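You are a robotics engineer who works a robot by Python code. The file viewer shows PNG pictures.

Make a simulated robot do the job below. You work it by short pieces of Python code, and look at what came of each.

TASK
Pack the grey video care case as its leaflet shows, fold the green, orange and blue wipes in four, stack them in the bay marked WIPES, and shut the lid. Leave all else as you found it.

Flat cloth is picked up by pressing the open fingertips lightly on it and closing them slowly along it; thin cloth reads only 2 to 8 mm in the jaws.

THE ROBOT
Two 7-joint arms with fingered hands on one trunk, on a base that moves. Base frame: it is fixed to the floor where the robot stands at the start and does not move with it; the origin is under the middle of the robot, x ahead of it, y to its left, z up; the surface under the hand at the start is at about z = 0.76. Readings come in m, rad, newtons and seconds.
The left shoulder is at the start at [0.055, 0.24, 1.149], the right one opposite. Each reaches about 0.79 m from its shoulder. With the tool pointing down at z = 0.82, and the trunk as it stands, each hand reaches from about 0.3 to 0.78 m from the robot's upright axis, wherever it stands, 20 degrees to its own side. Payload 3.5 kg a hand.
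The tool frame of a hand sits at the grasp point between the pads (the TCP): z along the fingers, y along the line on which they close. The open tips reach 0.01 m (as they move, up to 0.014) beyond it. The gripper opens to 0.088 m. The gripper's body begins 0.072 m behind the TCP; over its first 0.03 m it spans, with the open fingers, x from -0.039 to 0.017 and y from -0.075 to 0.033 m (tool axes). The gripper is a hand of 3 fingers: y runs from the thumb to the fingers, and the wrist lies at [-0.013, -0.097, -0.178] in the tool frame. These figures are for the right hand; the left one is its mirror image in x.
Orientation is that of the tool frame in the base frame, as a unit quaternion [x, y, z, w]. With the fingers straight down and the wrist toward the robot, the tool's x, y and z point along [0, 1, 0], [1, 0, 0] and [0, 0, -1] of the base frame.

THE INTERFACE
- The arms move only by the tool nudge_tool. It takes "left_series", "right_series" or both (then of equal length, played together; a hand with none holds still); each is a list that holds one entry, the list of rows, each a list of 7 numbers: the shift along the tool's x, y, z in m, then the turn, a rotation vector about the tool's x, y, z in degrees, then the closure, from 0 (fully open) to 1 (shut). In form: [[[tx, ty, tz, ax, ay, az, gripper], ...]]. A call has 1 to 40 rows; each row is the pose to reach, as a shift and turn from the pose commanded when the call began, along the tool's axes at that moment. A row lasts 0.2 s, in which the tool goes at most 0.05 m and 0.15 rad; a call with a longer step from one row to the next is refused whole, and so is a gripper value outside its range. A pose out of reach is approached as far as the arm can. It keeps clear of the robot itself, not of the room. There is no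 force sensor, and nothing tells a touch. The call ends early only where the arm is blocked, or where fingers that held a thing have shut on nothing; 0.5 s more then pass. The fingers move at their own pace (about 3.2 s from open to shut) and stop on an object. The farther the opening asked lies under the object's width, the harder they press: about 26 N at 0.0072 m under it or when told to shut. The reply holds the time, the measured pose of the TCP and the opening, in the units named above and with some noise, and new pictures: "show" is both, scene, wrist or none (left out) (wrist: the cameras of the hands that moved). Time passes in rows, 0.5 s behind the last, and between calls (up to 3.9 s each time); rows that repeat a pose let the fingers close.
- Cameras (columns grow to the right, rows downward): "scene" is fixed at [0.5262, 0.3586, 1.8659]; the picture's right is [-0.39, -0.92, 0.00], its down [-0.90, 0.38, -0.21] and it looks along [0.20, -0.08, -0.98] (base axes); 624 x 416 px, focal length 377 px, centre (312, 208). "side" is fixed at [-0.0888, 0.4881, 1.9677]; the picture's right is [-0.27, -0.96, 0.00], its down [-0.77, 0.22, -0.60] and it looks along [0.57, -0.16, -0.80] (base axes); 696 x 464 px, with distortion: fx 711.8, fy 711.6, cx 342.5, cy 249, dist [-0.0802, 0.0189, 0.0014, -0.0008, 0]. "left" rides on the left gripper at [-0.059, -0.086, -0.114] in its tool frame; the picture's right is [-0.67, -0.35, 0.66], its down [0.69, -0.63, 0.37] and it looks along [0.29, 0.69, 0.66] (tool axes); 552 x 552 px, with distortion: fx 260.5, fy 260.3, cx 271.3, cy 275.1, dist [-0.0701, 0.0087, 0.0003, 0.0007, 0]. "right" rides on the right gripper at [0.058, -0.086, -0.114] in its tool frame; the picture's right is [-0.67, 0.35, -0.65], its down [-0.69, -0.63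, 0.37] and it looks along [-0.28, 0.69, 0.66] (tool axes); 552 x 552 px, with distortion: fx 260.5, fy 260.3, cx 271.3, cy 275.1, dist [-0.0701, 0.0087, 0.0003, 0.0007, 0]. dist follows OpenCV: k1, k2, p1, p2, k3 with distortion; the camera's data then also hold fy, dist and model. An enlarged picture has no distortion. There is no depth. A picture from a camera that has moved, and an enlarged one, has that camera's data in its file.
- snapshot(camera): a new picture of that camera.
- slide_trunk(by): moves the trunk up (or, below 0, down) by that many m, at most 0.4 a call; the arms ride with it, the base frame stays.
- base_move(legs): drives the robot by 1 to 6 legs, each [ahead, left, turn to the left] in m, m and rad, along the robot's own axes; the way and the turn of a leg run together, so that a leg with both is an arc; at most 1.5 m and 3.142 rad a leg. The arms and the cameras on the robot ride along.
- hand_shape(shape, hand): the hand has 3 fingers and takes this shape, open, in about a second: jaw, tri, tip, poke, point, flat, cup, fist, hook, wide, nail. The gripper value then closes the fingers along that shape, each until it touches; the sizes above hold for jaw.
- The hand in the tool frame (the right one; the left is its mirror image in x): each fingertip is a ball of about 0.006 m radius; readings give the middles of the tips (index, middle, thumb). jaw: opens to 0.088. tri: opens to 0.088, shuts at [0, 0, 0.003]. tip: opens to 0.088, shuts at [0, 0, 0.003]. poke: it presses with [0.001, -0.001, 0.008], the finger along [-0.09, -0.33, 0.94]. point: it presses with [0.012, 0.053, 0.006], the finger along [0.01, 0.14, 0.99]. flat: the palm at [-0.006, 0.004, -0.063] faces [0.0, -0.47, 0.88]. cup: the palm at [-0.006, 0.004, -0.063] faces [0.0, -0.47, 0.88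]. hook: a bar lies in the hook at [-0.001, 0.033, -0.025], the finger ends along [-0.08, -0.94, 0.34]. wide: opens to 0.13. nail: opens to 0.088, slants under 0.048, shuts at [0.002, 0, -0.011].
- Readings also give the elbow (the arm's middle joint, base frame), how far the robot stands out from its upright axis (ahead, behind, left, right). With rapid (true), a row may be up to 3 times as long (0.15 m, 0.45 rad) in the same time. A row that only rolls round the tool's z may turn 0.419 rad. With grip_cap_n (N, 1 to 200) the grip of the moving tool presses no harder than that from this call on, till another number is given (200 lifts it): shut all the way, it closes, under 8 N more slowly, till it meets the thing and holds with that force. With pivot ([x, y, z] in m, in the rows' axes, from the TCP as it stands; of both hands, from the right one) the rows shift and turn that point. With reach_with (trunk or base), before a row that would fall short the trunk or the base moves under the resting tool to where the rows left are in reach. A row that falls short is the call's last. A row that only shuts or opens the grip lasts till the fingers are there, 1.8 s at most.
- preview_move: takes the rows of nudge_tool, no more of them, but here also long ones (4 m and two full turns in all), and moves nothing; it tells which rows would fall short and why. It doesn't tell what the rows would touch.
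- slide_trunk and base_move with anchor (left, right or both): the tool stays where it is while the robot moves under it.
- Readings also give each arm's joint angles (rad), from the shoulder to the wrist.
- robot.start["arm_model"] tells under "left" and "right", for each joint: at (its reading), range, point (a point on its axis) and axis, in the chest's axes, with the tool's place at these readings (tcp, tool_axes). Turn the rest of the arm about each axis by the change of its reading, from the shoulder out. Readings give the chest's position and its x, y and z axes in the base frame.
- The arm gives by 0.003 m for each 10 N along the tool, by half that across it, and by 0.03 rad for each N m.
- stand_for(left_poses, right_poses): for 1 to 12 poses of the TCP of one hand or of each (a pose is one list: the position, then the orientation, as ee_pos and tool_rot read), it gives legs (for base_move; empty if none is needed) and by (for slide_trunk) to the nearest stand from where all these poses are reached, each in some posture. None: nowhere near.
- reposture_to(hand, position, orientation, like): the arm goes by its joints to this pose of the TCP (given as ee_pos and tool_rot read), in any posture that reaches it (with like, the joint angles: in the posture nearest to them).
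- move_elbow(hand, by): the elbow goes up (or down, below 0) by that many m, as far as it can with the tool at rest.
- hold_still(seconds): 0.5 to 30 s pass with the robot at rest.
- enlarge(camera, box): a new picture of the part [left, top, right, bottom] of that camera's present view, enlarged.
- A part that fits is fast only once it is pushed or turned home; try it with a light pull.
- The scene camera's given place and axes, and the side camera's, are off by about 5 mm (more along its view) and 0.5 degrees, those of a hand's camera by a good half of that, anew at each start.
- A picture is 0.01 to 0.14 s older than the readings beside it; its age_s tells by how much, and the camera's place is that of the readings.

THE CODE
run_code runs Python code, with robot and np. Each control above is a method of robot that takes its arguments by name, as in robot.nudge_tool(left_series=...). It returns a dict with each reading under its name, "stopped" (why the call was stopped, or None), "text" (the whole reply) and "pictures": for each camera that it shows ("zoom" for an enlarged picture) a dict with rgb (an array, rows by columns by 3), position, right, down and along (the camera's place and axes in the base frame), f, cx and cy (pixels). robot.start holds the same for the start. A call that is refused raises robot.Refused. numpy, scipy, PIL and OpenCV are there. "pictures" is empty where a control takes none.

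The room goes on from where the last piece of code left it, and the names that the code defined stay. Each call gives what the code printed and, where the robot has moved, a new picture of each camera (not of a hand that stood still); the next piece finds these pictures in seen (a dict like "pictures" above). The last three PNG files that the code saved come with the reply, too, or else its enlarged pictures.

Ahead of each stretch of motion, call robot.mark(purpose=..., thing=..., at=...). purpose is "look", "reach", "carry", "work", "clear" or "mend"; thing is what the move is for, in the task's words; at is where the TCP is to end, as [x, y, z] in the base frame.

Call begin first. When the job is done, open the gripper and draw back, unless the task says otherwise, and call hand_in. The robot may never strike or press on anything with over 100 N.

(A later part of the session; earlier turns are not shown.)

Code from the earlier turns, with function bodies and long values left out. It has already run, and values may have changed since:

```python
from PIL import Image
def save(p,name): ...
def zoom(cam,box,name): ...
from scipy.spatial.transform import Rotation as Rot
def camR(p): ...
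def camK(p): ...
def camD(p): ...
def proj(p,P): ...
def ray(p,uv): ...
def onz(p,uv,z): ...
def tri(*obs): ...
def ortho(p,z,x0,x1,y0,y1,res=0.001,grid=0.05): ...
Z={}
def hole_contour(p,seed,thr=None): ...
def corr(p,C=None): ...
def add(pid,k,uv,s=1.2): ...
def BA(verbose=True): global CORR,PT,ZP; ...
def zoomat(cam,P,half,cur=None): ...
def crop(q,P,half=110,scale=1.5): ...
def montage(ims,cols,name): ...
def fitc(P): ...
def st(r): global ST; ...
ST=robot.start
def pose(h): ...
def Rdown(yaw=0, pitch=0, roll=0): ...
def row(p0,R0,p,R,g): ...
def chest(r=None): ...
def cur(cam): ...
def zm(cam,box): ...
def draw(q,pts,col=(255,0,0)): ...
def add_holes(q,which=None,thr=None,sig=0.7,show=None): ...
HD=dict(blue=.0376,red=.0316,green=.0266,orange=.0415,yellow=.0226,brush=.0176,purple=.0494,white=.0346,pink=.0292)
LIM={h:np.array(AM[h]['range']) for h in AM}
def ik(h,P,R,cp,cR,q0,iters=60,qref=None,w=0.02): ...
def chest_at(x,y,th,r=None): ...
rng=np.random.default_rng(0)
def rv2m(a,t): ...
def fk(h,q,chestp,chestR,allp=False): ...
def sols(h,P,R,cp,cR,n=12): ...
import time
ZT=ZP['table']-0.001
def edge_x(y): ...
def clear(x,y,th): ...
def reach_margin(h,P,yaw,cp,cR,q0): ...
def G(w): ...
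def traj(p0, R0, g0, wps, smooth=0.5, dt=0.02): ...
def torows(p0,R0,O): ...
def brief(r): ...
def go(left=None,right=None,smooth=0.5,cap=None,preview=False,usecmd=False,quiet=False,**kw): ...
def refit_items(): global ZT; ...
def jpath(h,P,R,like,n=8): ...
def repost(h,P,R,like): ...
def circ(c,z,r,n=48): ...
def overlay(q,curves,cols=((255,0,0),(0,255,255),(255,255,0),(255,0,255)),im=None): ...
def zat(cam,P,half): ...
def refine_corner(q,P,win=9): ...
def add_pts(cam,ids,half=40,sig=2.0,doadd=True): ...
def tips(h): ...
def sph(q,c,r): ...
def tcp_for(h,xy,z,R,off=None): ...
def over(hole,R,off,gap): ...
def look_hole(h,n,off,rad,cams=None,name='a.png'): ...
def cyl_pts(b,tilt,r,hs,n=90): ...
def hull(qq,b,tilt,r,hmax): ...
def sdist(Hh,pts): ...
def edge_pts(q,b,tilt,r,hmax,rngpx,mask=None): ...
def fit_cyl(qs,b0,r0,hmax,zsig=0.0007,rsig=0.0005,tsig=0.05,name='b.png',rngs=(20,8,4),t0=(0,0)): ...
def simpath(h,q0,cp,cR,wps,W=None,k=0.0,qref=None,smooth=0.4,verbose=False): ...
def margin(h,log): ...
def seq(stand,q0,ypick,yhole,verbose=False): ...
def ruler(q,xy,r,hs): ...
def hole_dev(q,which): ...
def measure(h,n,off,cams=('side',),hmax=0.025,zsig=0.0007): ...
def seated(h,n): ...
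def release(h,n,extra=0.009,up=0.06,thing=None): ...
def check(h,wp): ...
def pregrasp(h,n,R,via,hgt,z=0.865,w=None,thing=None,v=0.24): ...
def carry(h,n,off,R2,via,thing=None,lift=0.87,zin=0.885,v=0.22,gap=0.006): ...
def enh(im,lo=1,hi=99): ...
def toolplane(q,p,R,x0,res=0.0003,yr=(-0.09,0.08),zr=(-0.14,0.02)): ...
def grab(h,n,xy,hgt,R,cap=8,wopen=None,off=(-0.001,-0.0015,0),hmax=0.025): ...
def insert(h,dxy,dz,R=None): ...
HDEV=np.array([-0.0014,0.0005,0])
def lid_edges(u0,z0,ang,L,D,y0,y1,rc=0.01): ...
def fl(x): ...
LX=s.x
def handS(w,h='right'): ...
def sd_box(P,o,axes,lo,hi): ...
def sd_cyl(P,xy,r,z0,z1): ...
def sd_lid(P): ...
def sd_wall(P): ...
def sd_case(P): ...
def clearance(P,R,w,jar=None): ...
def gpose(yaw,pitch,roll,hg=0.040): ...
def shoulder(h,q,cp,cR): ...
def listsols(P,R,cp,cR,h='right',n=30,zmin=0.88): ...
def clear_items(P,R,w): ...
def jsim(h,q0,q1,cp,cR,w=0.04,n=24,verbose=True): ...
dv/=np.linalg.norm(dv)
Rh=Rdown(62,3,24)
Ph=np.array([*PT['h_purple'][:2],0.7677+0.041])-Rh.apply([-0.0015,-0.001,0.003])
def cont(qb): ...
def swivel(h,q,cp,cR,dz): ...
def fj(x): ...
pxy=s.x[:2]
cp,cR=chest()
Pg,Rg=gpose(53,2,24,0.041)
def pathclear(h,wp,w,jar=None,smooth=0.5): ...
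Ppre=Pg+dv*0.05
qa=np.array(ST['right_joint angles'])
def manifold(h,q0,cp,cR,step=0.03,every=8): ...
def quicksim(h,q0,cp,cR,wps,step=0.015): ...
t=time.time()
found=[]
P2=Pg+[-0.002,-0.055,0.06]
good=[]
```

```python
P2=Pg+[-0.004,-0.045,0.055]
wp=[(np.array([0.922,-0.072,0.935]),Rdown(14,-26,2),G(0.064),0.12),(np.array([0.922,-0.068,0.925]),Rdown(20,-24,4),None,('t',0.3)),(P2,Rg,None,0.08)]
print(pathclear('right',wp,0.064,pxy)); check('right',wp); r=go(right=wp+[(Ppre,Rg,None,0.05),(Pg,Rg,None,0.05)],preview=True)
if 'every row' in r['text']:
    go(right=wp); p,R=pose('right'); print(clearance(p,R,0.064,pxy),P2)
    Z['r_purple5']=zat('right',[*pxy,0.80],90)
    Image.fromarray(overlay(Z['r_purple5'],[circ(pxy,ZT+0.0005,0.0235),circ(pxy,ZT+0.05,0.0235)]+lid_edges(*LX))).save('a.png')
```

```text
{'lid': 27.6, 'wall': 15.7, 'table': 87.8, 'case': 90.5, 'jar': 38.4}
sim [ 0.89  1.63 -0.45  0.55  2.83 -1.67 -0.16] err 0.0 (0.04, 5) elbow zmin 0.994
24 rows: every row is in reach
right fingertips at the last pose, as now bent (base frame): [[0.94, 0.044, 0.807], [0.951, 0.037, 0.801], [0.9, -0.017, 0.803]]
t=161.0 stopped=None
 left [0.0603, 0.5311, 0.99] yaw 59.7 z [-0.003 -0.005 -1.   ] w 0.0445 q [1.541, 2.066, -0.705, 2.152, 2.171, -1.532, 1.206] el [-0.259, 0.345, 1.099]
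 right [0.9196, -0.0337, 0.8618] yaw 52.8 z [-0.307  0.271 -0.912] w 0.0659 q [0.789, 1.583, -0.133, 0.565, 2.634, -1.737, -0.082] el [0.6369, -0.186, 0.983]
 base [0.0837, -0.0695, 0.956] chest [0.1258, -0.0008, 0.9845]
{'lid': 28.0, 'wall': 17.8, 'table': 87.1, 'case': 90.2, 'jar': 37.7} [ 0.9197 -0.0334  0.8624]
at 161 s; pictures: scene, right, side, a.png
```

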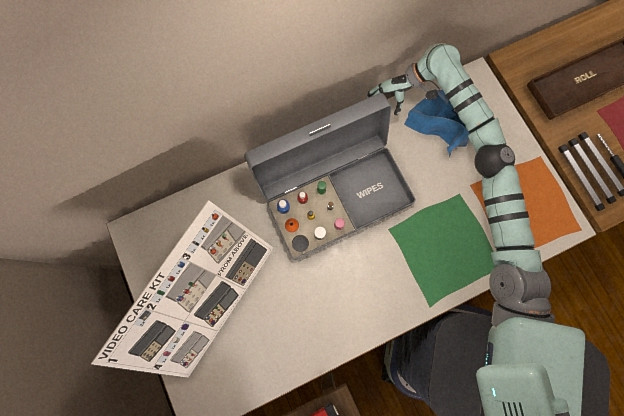

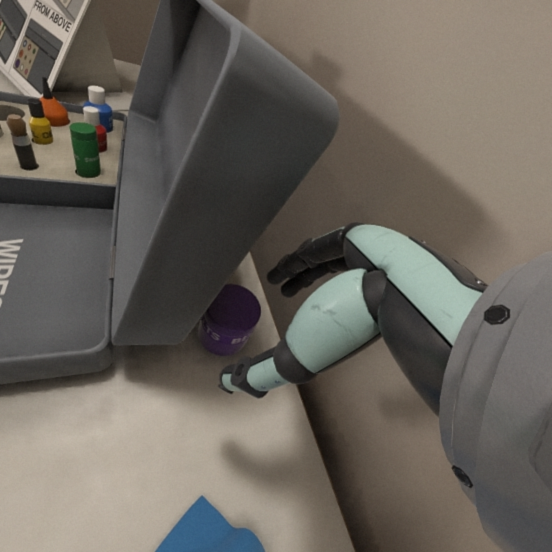

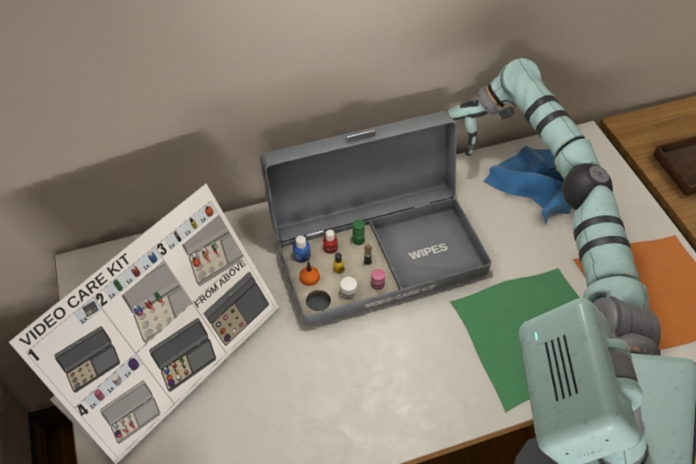

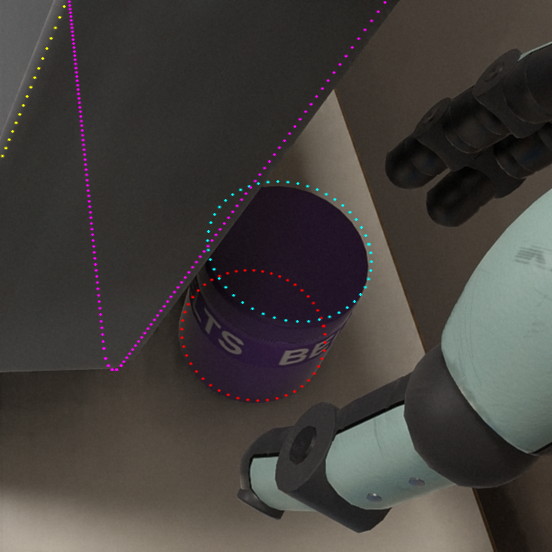

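```python
x=fit_cyl([Z['r_purple5']],np.array([*pxy,ZT]),0.0234,0.03,zsig=0.0003,tsig=0.002,rsig=0.0002,name='a.png',rngs=(8,5,4))
cp,cR=chest(); qa=np.array(ST['right_joint angles'])
Pg,Rg=gpose(53,2,24,0.041)
w2=[(Pg+[0,-0.01,0.008],Rg,0,0.2),(Pg+[-0.005,-0.07,0.05],Rg,0,0.2),([0.85,-0.09,0.885],Rg,0,0.2),([0.765,-0.045,0.90],Rg,0,0.2),([0.69,0.17,0.905],Rh,0,0.2),(Ph+[0,0,0.075],Rh,0,0.2),(Ph,Rh,0,0.2)]
for dz in (0,-0.015,-0.02,-0.025,-0.03,-0.035):
    q1=swivel('right',qa,cp,cR,dz); qg,e,l=simpath('right',q1,cp,cR,[(Ppre,Rg,0,0.1),(Pg,Rg,0,0.1)])
    q2,e2,l2=simpath('right',qg,cp,cR,w2); el=np.array([l[1] for l in l2]); print(dz,round(e,4),qg.round(2),round(e2,3),margin('right',l2),el[:,2].min().round(3),q2.round(1),el[-1].round(2))
```

```text
bottom [0.922  0.0102 0.763 ] tilt deg (top toward +x,+y) [-0.  0.] dia 0.0467 sd [0.0003 0.0003 0.0003 0.002  0.002  0.0002]
0 0.0 [ 0.86  1.45 -0.2   0.58  2.5  -1.58 -0.14] 0.002 (0.02, 5) 0.955 [-0.9  2.5  1.   1.4  2.5 -0.4  0.2] [ 0.61 -0.05  1.08]
-0.015 0.0 [ 0.85  1.38  0.07  0.58  2.27 -1.68 -0.08] 0.005 (0.02, 2) 0.941 [-0.8  2.5  0.8  1.4  2.8 -0.3  0. ] [ 0.61 -0.04  1.09]
-0.02 0.0 [ 0.86  1.35  0.16  0.58  2.19 -1.72 -0.05] 0.006 (0.02, 5) 0.926 [-0.8  2.5  0.8  1.4  2.8 -0.3  0. ] [ 0.61 -0.04  1.09]
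-0.025 0.0 [ 0.87  1.32  0.26  0.58  2.11 -1.77 -0.03] 0.0 (0.47, 5) 0.9 [ 1.1  1.1 -0.5  1.6  1.7 -1.2  0.9] [ 0.64 -0.07  0.9 ]
-0.03 0.0 [ 0.89  1.29  0.36  0.58  2.01 -1.82 -0.01] 0.0 (0.51, 5) 0.874 [ 1.1  1.  -0.3  1.6  1.6 -1.3  0.9] [ 0.64 -0.06  0.87]
-0.035 0.0 [ 0.91  1.25  0.48  0.59  1.9  -1.87  0.01] 0.0 (0.52, 5) 0.847 [ 1.   0.9 -0.2  1.6  1.6 -1.5  0.9] [ 0.62 -0.05  0.85]
at 161 s; pictures: a.png
```

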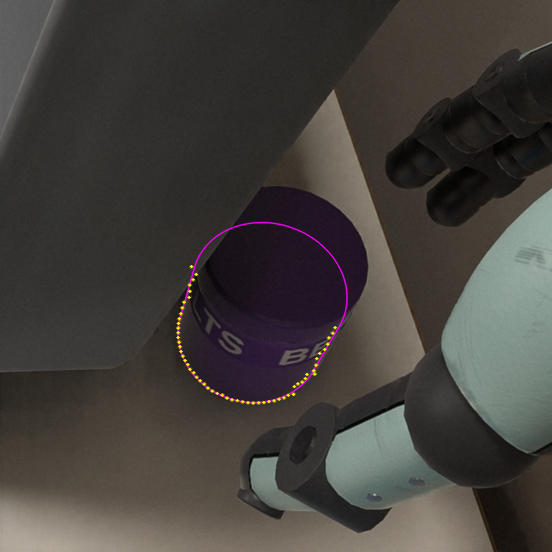

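```python
pxy=x[:2]; Pg,Rg=gpose(53,2,24,0.041); Ppre=Pg+dv*0.035
r=robot.move_elbow(hand='right',by=-0.027); st({**ST,**r}); brief(ST)
wp=[(Ppre,Rg,G(0.064),0.06),(Pg,Rg,G(0.060),0.04)]
print(pathclear('right',wp,0.064,pxy,0.3)); check('right',wp); r=go(right=wp,preview=True)
if 'every row' in r['text']:
    go(right=wp,smooth=0.3,cap=10); p,R=pose('right'); print(clearance(p,R,ST['right_grip_width'],pxy),Pg)
    qz=zat('right',[*pxy,0.80],100)
    Image.fromarray(overlay(qz,[circ(pxy,ZT+0.0005,0.0235),circ(pxy,ZT+0.05,0.0235)]+lid_edges(*LX))).save('a.png')
```

```text
t=162.0 stopped=None
 left [0.0606, 0.5313, 0.9899] yaw 59.7 z [-0.003 -0.005 -1.   ] w 0.0445 q [1.541, 2.066, -0.707, 2.152, 2.169, -1.531, 1.206] el [-0.259, 0.345, 1.099]
 right [0.9191, -0.0335, 0.8621] yaw 52.8 z [-0.307  0.271 -0.912] w 0.0659 q [0.808, 1.454, 0.304, 0.574, 2.262, -1.915, 0.047] el [0.64, -0.176, 0.96]
 base [0.0837, -0.0695, 0.956] chest [0.1259, -0.0007, 0.9849]
{'lid': 9.3, 'wall': 12.3, 'table': 32.8, 'case': 59.6, 'jar': 5.1}
sim [ 0.84  1.33  0.24  0.6   2.14 -1.75 -0.03] err 0.0 (0.54, 4) elbow zmin 0.927
10 rows: every row is in reach
right fingertips at the last pose, as now bent (base frame): [[0.94, 0.045, 0.807], [0.951, 0.038, 0.801], [0.898, -0.019, 0.803]]
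t=164.0 stopped=None
 left [0.0603, 0.5311, 0.99] yaw 59.7 z [-0.003 -0.005 -1.   ] w 0.0445 q [1.541, 2.066, -0.707, 2.152, 2.169, -1.531, 1.206] el [-0.26, 0.345, 1.1]
 right [0.9218, 0.0111, 0.8074] yaw 53.4 z [-0.305  0.264 -0.915] w 0.062 q [0.831, 1.335, 0.251, 0.616, 2.147, -1.759, -0.026] el [0.642, -0.157, 0.929]
 base [0.0837, -0.0695, 0.956] chest [0.1258, -0.0008, 0.9849]
{'lid': 9.3, 'wall': 13.7, 'table': 32.8, 'case': 59.9, 'jar': 5.1} [0.9224 0.011  0.8074]
at 164 s; pictures: scene, right, side, a.png
```

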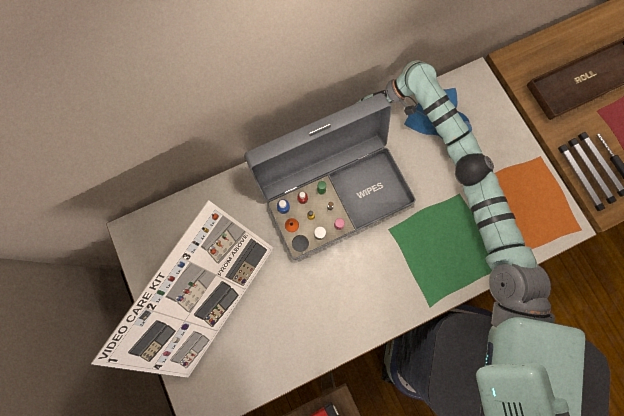

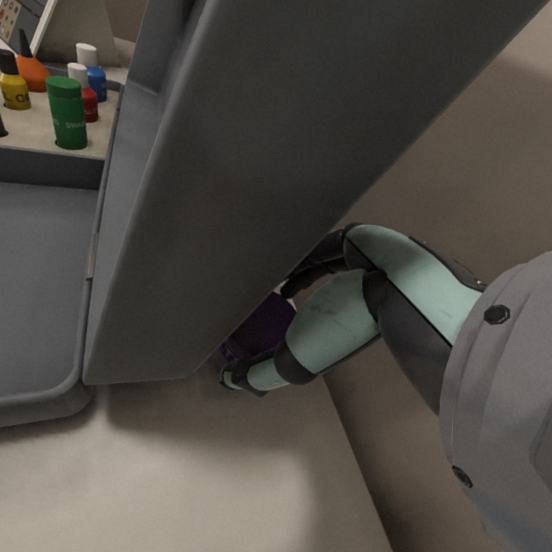

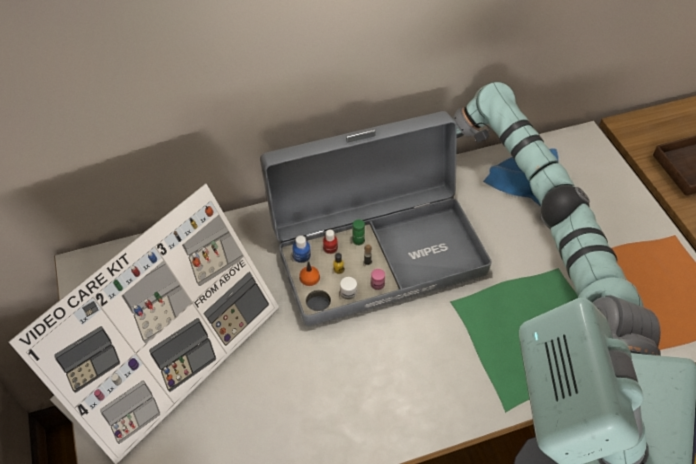

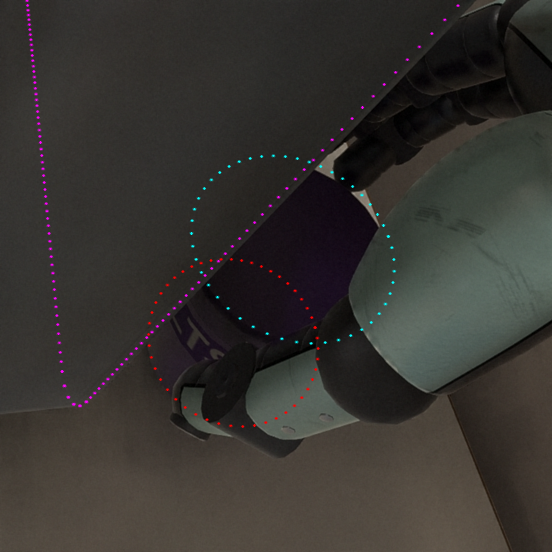

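```python
go(right=[(None,None,1.0,('t',0.05))],smooth=0,cap=10,usecmd=True); print(ST['right_fingertips'])
p,R=pose('right'); OFF=R.inv().apply(np.array([*pxy,ZT])-p); UPT=R.inv().apply([0,0,1.]); print(OFF,UPT)
qz=zat('right',[*pxy,0.80],100); Image.fromarray(enh(overlay(qz,[circ(pxy,ZT+0.0005,0.0235),circ(pxy,ZT+0.05,0.0235)]),0,97)).save('a.png')
```

```text
t=165.9 stopped=None
 left [0.0603, 0.5312, 0.99] yaw 59.7 z [-0.003 -0.005 -1.   ] w 0.0445 q [1.541, 2.066, -0.707, 2.152, 2.169, -1.531, 1.206] el [-0.26, 0.345, 1.1]
 right [0.9219, 0.0108, 0.8076] yaw 53.3 z [-0.304  0.265 -0.915] w 0.0402 q [0.831, 1.335, 0.251, 0.614, 2.147, -1.759, -0.028] el [0.642, -0.157, 0.929]
 base [0.0837, -0.0695, 0.956] chest [0.1257, -0.0008, 0.9849]
[[0.0051, 0.0239, 0.003], [-0.0085, 0.025, 0.0033], [0.0, -0.0291, 0.0016]]
[-0.0183 -0.0019  0.0406] [ 0.402   0.0329 -0.915 ]
at 166 s; pictures: scene, right, side, a.png
```

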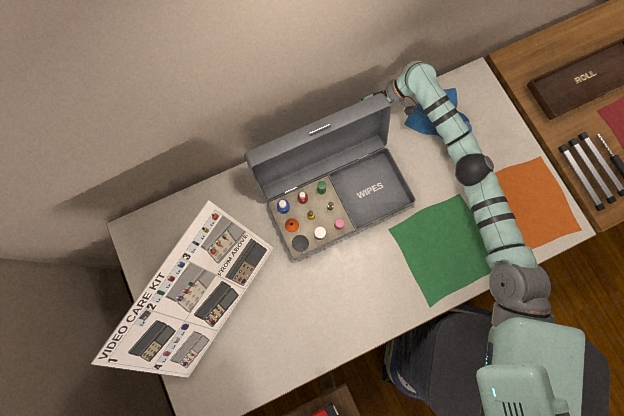

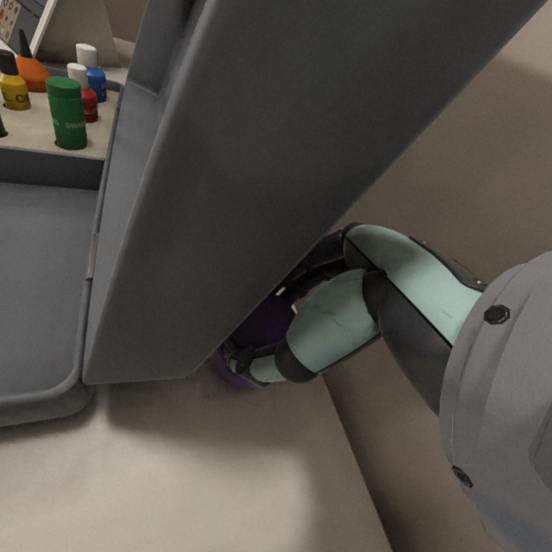

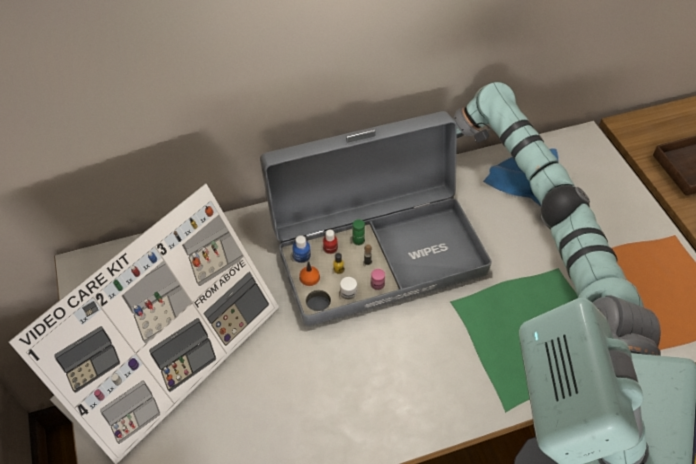

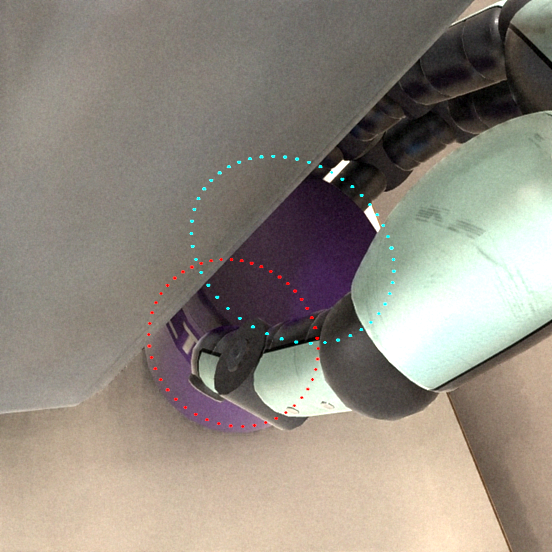

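```python
p,R=pose('right'); OFF=OFF+np.array([0,-0.0018,0]); Rh=Rot.from_euler('z',9,degrees=True)*R; H=PT['h_purple']; Pt=over(H+HDEV,Rh,OFF,0.007)
wp=[(p+[0.001,-0.008,0.008],None,None,0.04),(p+[0,-0.068,0.035],None,None,0.08),([0.865,-0.095,0.885],None,None,0.14),([0.765,-0.07,0.90],None,None,0.18),([0.685,0.13,0.905],Rh,None,0.2),([Pt[0]-0.008,Pt[1]-0.025,0.895],Rh,None,0.2),([Pt[0],Pt[1],0.88],Rh,None,0.12),(Pt,Rh,None,0.05)]
p0,R0=pose('right'); O,T=traj(p0,R0,0,[(a,b,0,v) for a,b,_,v in wp],0.5)
cs=[];jl=[];ci=[]
for o in O:
    Ro=R0*Rot.from_rotvec(o[3:6]); cs.append(clearance(o[:3],Ro,0.042)); b=o[:3]+Ro.apply(OFF); J=np.vstack([circ(b,b[2],0.0235),circ(b,b[2]+0.05,0.0235)]); jl.append((sd_lid(J).min()*1000).round(1)); ci.append(clear_items(o[:3],Ro,0.042))
print({k:min(c[k] for c in cs) for k in cs[0]},min(jl),[c for c in ci if c]); check('right',wp)
r=go(right=wp+[(Pt-[0,0,0.03],Rh,None,0.1)],preview=True)
```

```text
{'lid': 11.0, 'wall': 13.4, 'table': 33.8, 'case': 27.5} 9.6 []
sim [ 1.21  1.19 -0.54  1.6   1.74 -1.24  0.92] err 0.0 (0.44, 5) elbow zmin 0.912
31 rows: every row is in reach
right fingertips at the last pose, as now bent (base frame): [[0.669, 0.363, 0.813], [0.68, 0.358, 0.807], [0.648, 0.314, 0.81]]
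at 166 s; pictures: scene, side
```

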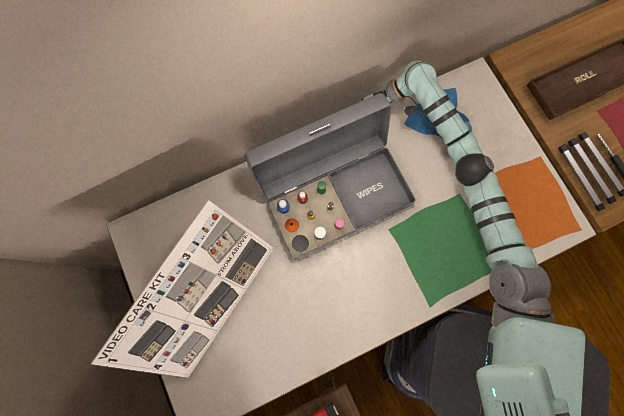

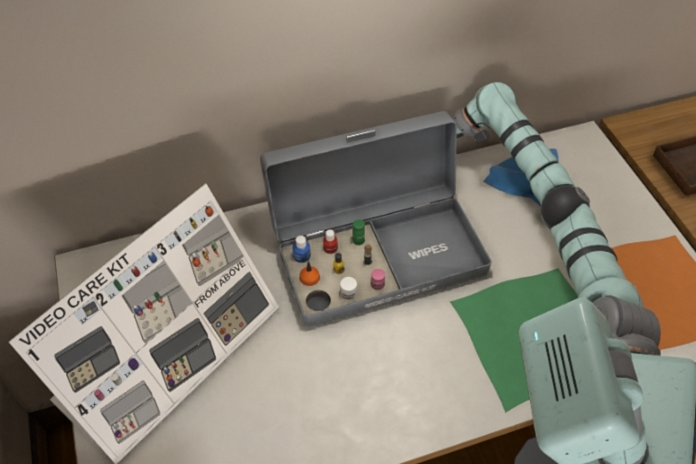

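```python
robot.mark(purpose='carry',thing='purple jar',at=[float(Pt[0]),float(Pt[1]),float(Pt[2]-0.029)])
go(right=wp[:-2]+[([Pt[0],Pt[1],0.872],Rh,None,0.12)])
p,R=pose('right'); b0=p+R.apply(OFF); print(b0)
qs=[zat('right',b0+[0,0,0.015],65),crop(zat('side',b0+[0,0,0.02],35),b0+[0,0,0.02],160,1.72)]
x=fit_cyl(qs,b0,0.0234,0.028,zsig=0.002,rsig=0.0002,tsig=0.05,name='a.png')
```

```text
t=172.2 stopped=None
 left [0.0596, 0.5317, 0.9897] yaw 59.7 z [-0.003 -0.005 -1.   ] w 0.0445 q [1.581, 2.065, -0.74, 2.155, 2.169, -1.541, 1.21] el [-0.26, 0.346, 1.098]
 right [0.662, 0.3384, 0.8733] yaw 62.2 z [-0.34   0.216 -0.915] w 0.0386 q [1.272, 1.222, -0.527, 1.604, 1.803, -1.314, 0.96] el [0.65, -0.0659, 0.943]
 base [0.0837, -0.0695, 0.956] chest [0.1254, 0.0002, 0.9846]
[0.6614 0.3363 0.8286]
bottom [0.6586 0.337  0.8273] tilt deg (top toward +x,+y) [ 4.5 -1.6] dia 0.047 sd [0.0002 0.0001 0.0003 0.0142 0.0123 0.0001]
at 172 s; pictures: scene, right, side, a.png
```

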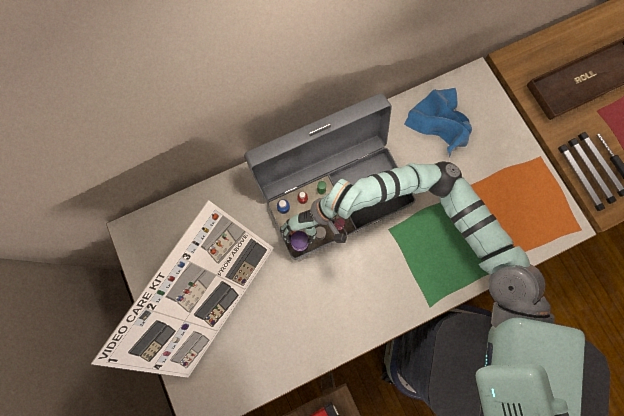

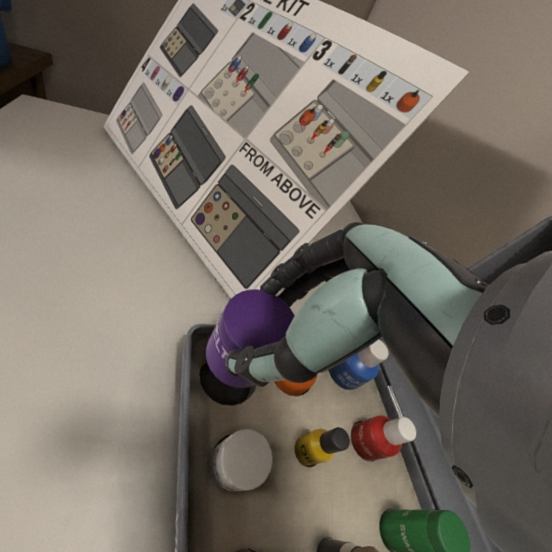

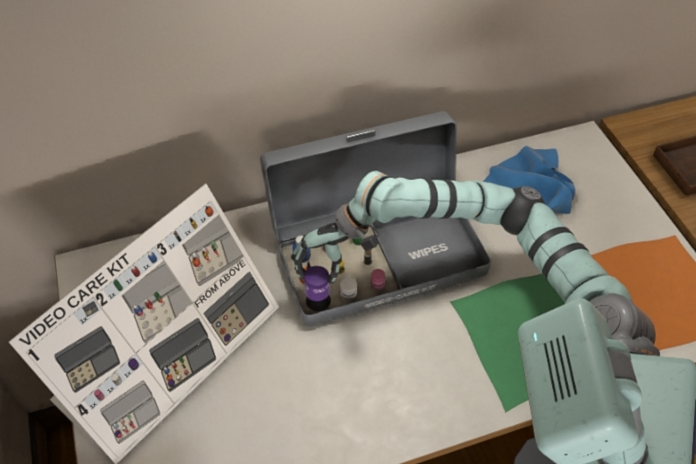

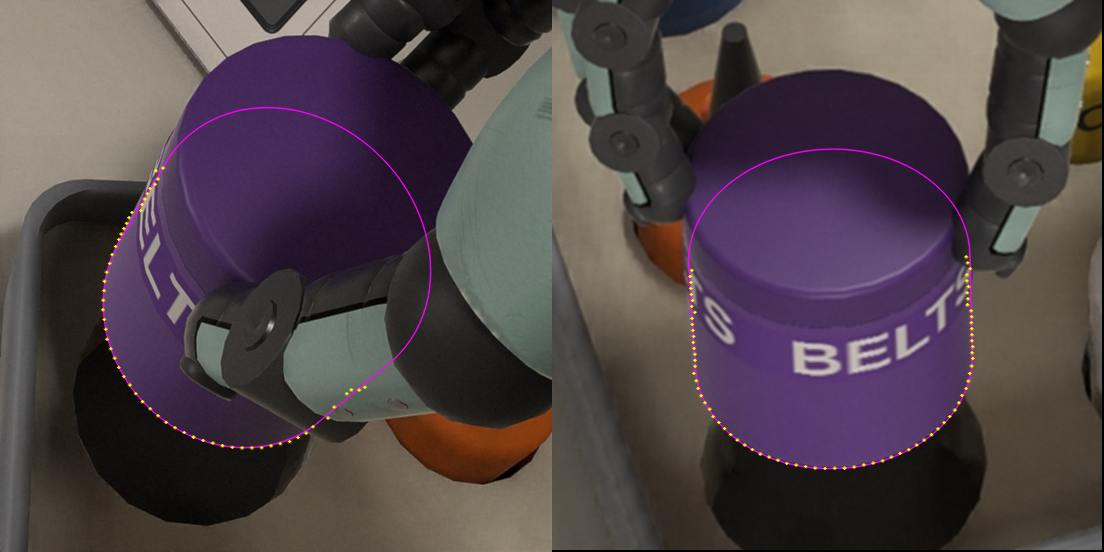

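```python
qs3=[zat('right',b0+[0,0,0.025],80),crop(zat('side',b0+[0,0,0.025],35),b0+[0,0,0.025],160,1.72),crop(zat('scene',b0+[0,0,0.025],35),b0+[0,0,0.025],92,3)]
def jar_curves(x,hh=0.0504):
    Rm=Rot.from_rotvec([-x[4],x[3],0]); return [x[:3]+Rm.apply(circ((0,0),z,0.0234)) for z in (0.0005,hh-0.0005)]
x0=x.copy(); x0[3:5]=0
montage([overlay(q,jar_curves(x)+jar_curves(x0)[1:]) for q in qs3],3,'a.png')
```

```text
at 172 s; pictures: a.png
```

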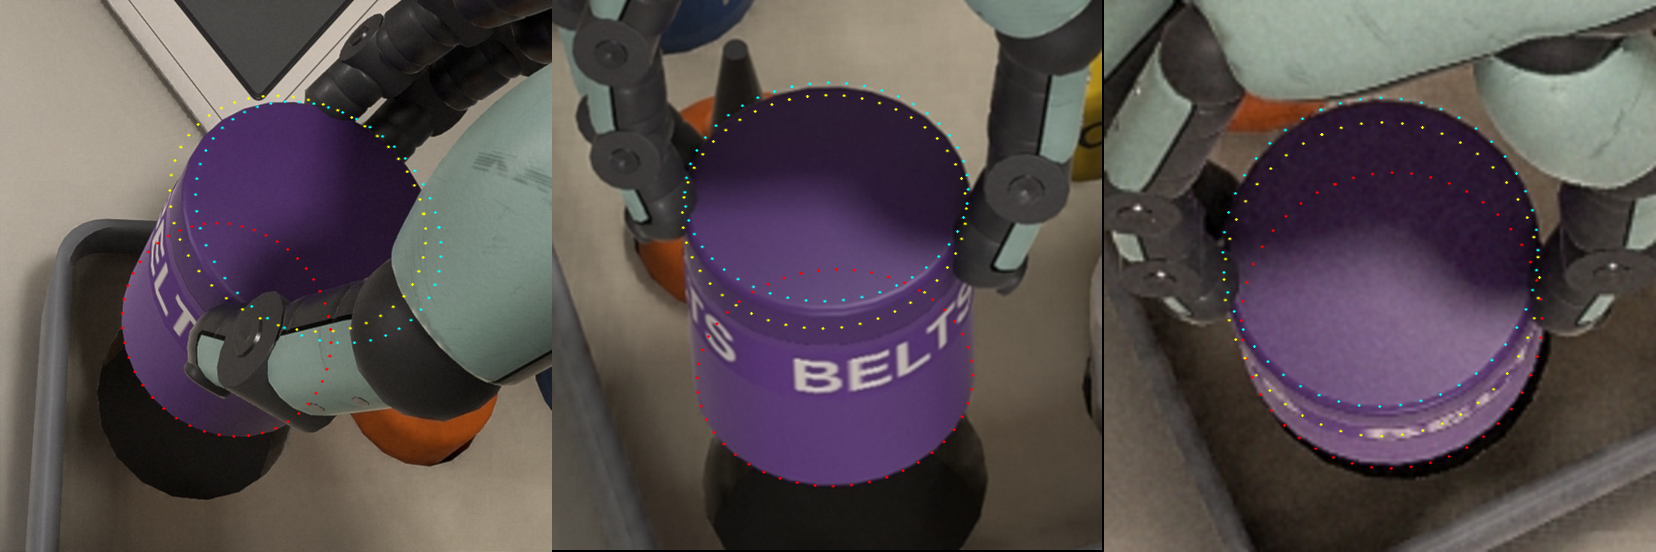

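```python
p,R=pose('right'); OFF=R.inv().apply(x[:3]-p); tl=np.radians([4.1,-1.4]); Rh=Rot.from_rotvec([tl[1],-tl[0],0])*R
Pt=over(H+[-0.0008,0.0003,0],Rh,OFF,0.007); print(Pt,clear_items(Pt-[0,0,0.029],Rh,0.050))
go(right=[([Pt[0],Pt[1],Pt[2]+0.014],Rh,None,0.035),(Pt,Rh,None,0.04)],smooth=0.3)
p,R=pose('right'); b0=p+R.apply(OFF)
qs3=[zat('right',b0+[0,0,0.02],75),crop(zat('side',b0+[0,0,0.02],35),b0+[0,0,0.02],160,1.72),crop(zat('scene',b0+[0,0,0.02],35),b0+[0,0,0.02],92,3)]
x=fit_cyl(qs3[:2],b0,0.0234,0.028,zsig=0.001,rsig=0.0002,tsig=0.05,name='b.png',rngs=(10,6,4))
montage([overlay(q,jar_curves(x)+[circ(H,H[2],HD['purple']/2)]) for q in qs3],3,'a.png'); print(b0,H)
for q in qs3[:2]:
    xs=fit_cyl([q],x[:3],0.0234,0.028,zsig=0.0003,rsig=0.0002,tsig=0.01,name='c.png',rngs=(8,5,4),t0=x[3:5]); print(q['cam'],(H[:2]-xs[:2])*1000)
```

```text
[0.6614 0.3385 0.8428] {'orange': 13.7, 'white': 10.6, 'walls': 3.1}
t=173.6 stopped=None
 left [0.0596, 0.5317, 0.9897] yaw 59.7 z [-0.003 -0.005 -1.   ] w 0.0445 q [1.581, 2.065, -0.74, 2.155, 2.169, -1.541, 1.21] el [-0.26, 0.346, 1.098]
 right [0.6619, 0.3388, 0.8428] yaw 62.4 z [-0.281  0.196 -0.94 ] w 0.0386 q [1.23, 1.206, -0.552, 1.639, 1.693, -1.274, 0.96] el [0.649, -0.067, 0.932]
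 base [0.0837, -0.0695, 0.956] chest [0.1254, 0.0003, 0.9846]
bottom [0.6615 0.3362 0.7969] tilt deg (top toward +x,+y) [ 5.3 -0.7] dia 0.0468 sd [0.0003 0.0002 0.0003 0.0191 0.0134 0.0001]
[0.6615 0.3364 0.7967] [0.6621 0.3356 0.7897]
bottom [0.6611 0.3362 0.7969] tilt deg (top toward +x,+y) [ 5.3 -0.8] dia 0.0468 sd [0.0002 0.0002 0.0003 0.0095 0.0095 0.0002]
right [ 0.9839 -0.5166]
bottom [0.6615 0.3363 0.7969] tilt deg (top toward +x,+y) [ 5.2 -0.7] dia 0.0466 sd [0.0003 0.0002 0.0003 0.0097 0.0086 0.0001]
side [ 0.6211 -0.6484]
at 174 s; pictures: scene, right, side, b.png, a.png, c.png
```

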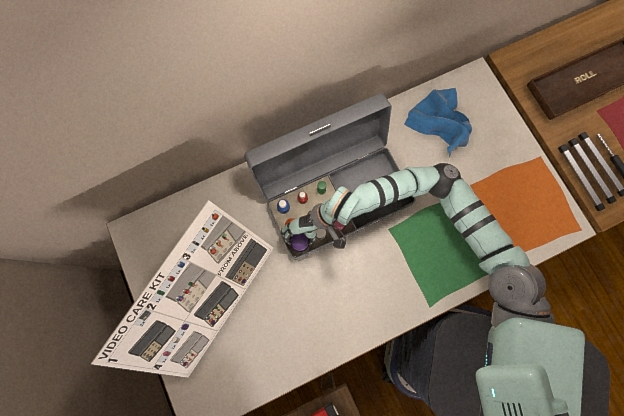

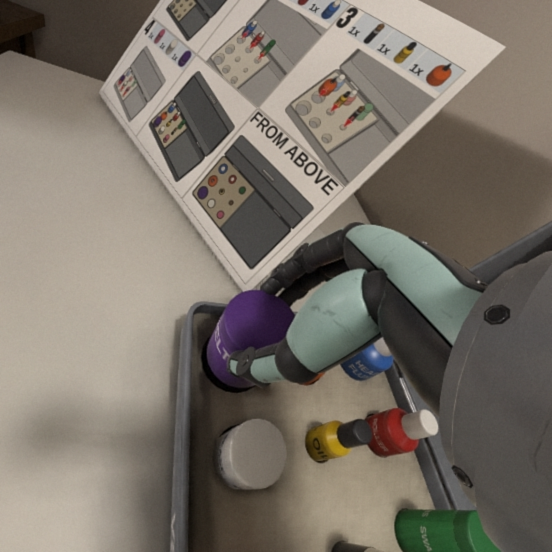

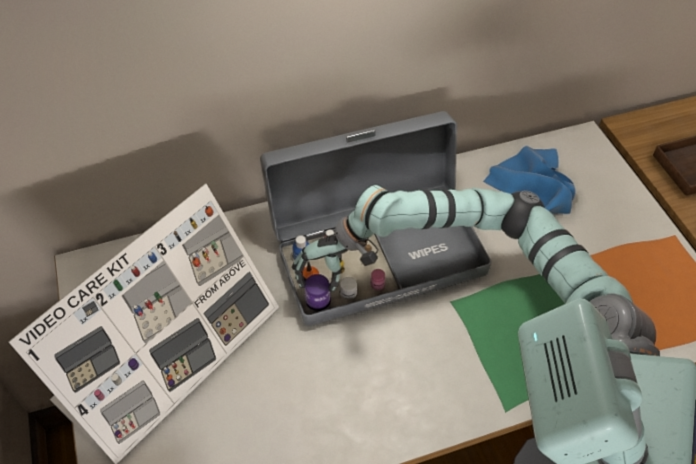

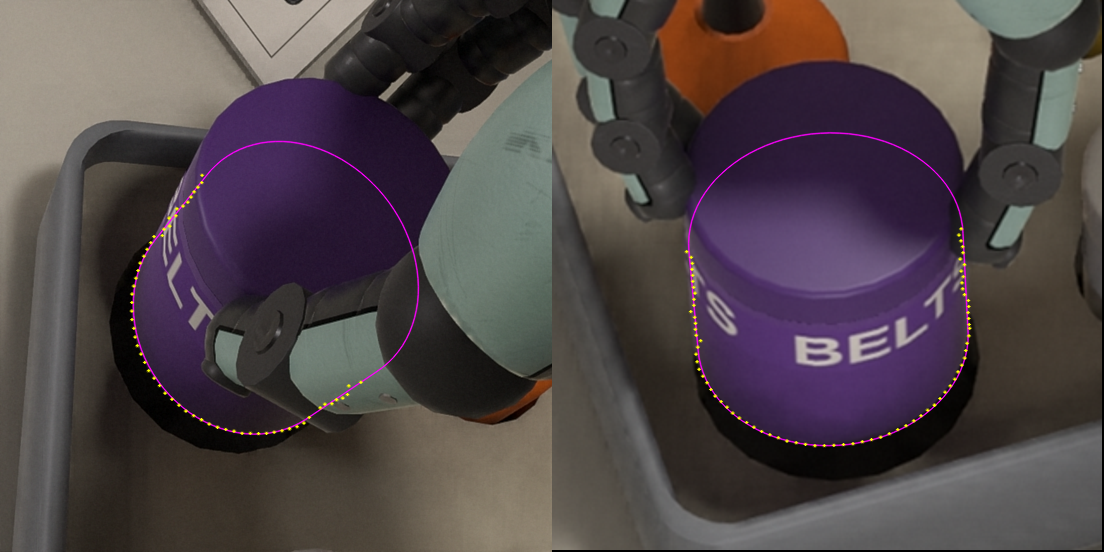

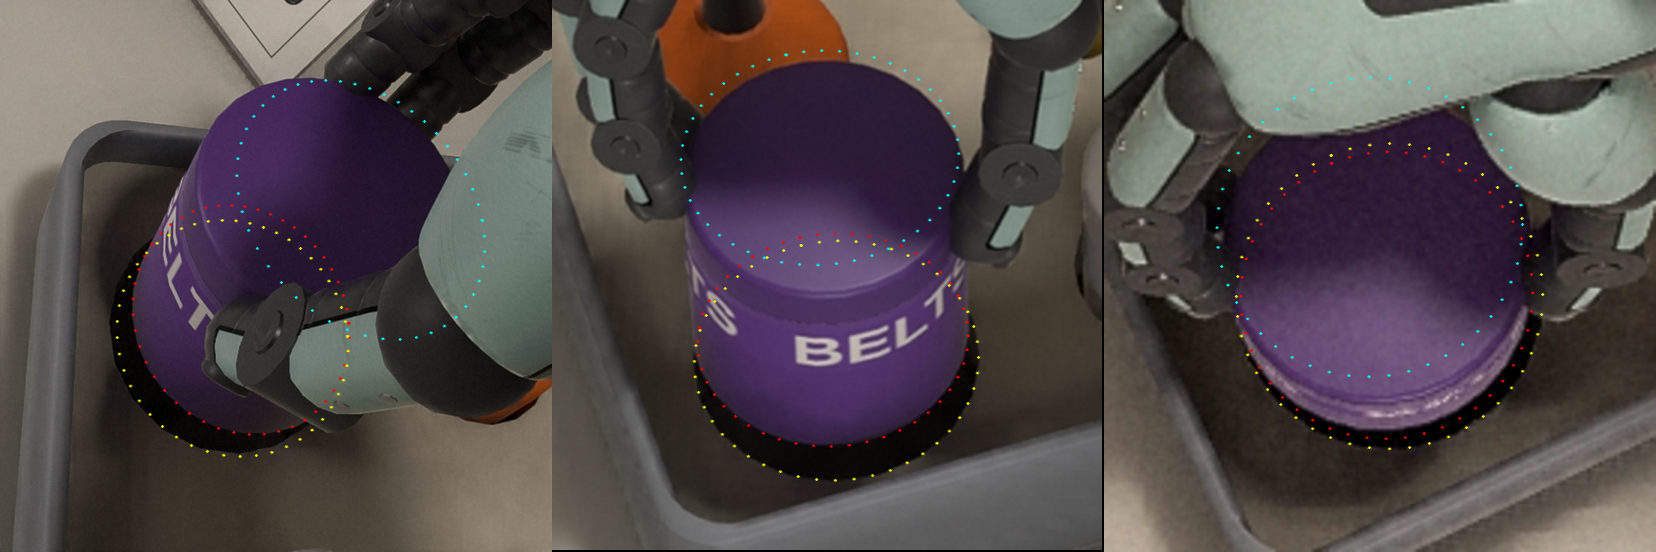

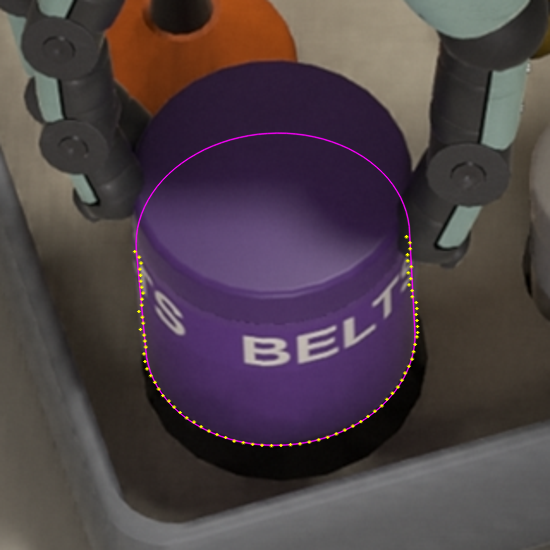

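```python
xs=[]
for q in qs3[:2]:
    xs.append(fit_cyl([q],b0,0.0234,0.012,zsig=0.0003,rsig=0.0002,tsig=0.001,name='c.png',rngs=(8,5,4))); print(q['cam'],(H[:2]-xs[-1][:2])*1000)
x=xs[1]
montage([overlay(q,jar_curves(x)+[circ(H,H[2],HD['purple']/2)]) for q in qs3],3,'a.png')
```

```text
bottom [0.6619 0.3364 0.7967] tilt deg (top toward +x,+y) [0. 0.] dia 0.047 sd [0.0002 0.0002 0.0003 0.001  0.001  0.0002]
right [ 0.2372 -0.7407]
bottom [0.6632 0.3359 0.7967] tilt deg (top toward +x,+y) [0. 0.] dia 0.0471 sd [0.0003 0.0001 0.0003 0.001  0.001  0.0001]
side [-1.0401 -0.2644]
at 174 s; pictures: c.png, a.png
```

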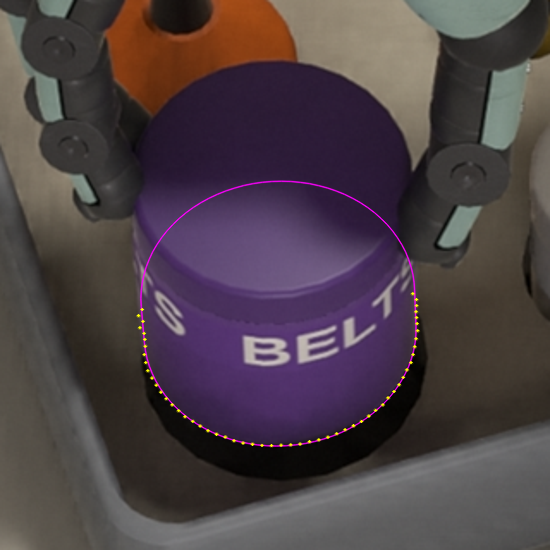

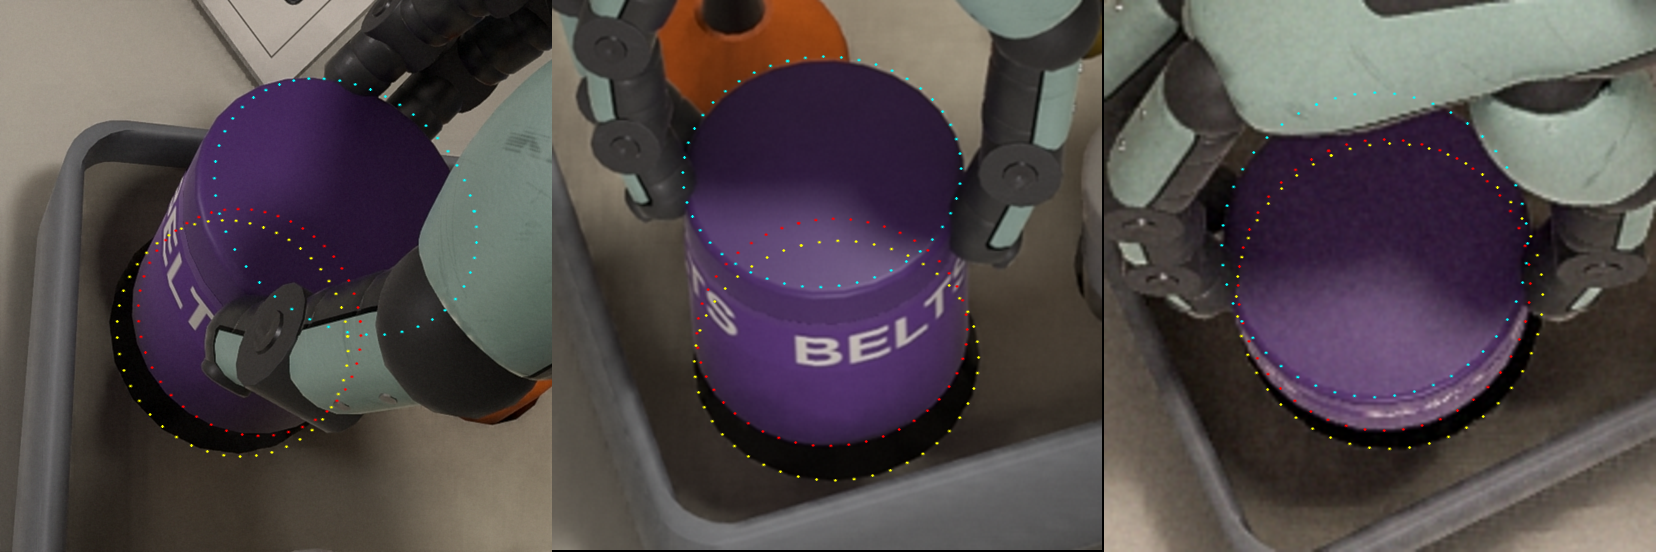

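```python
insert('right',[-0.0011,-0.0003],x[2]-0.7680); seated('right','purple')
```

```text
t=175.7 stopped=None
 left [0.0596, 0.5317, 0.9897] yaw 59.7 z [-0.003 -0.005 -1.   ] w 0.0445 q [1.581, 2.065, -0.74, 2.155, 2.169, -1.541, 1.21] el [-0.26, 0.346, 1.098]
 right [0.6606, 0.3392, 0.814] yaw 62.5 z [-0.281  0.195 -0.94 ] w 0.0386 q [1.173, 1.183, -0.557, 1.642, 1.632, -1.215, 0.937] el [0.646, -0.07, 0.917]
 base [0.0837, -0.0695, 0.956] chest [0.1254, 0.0002, 0.9846]
[[0.0053, 0.024, 0.004], [-0.009, 0.025, 0.004], [-0.0002, -0.0298, 0.0028]]
at 176 s; pictures: scene, right, side, a.png
```

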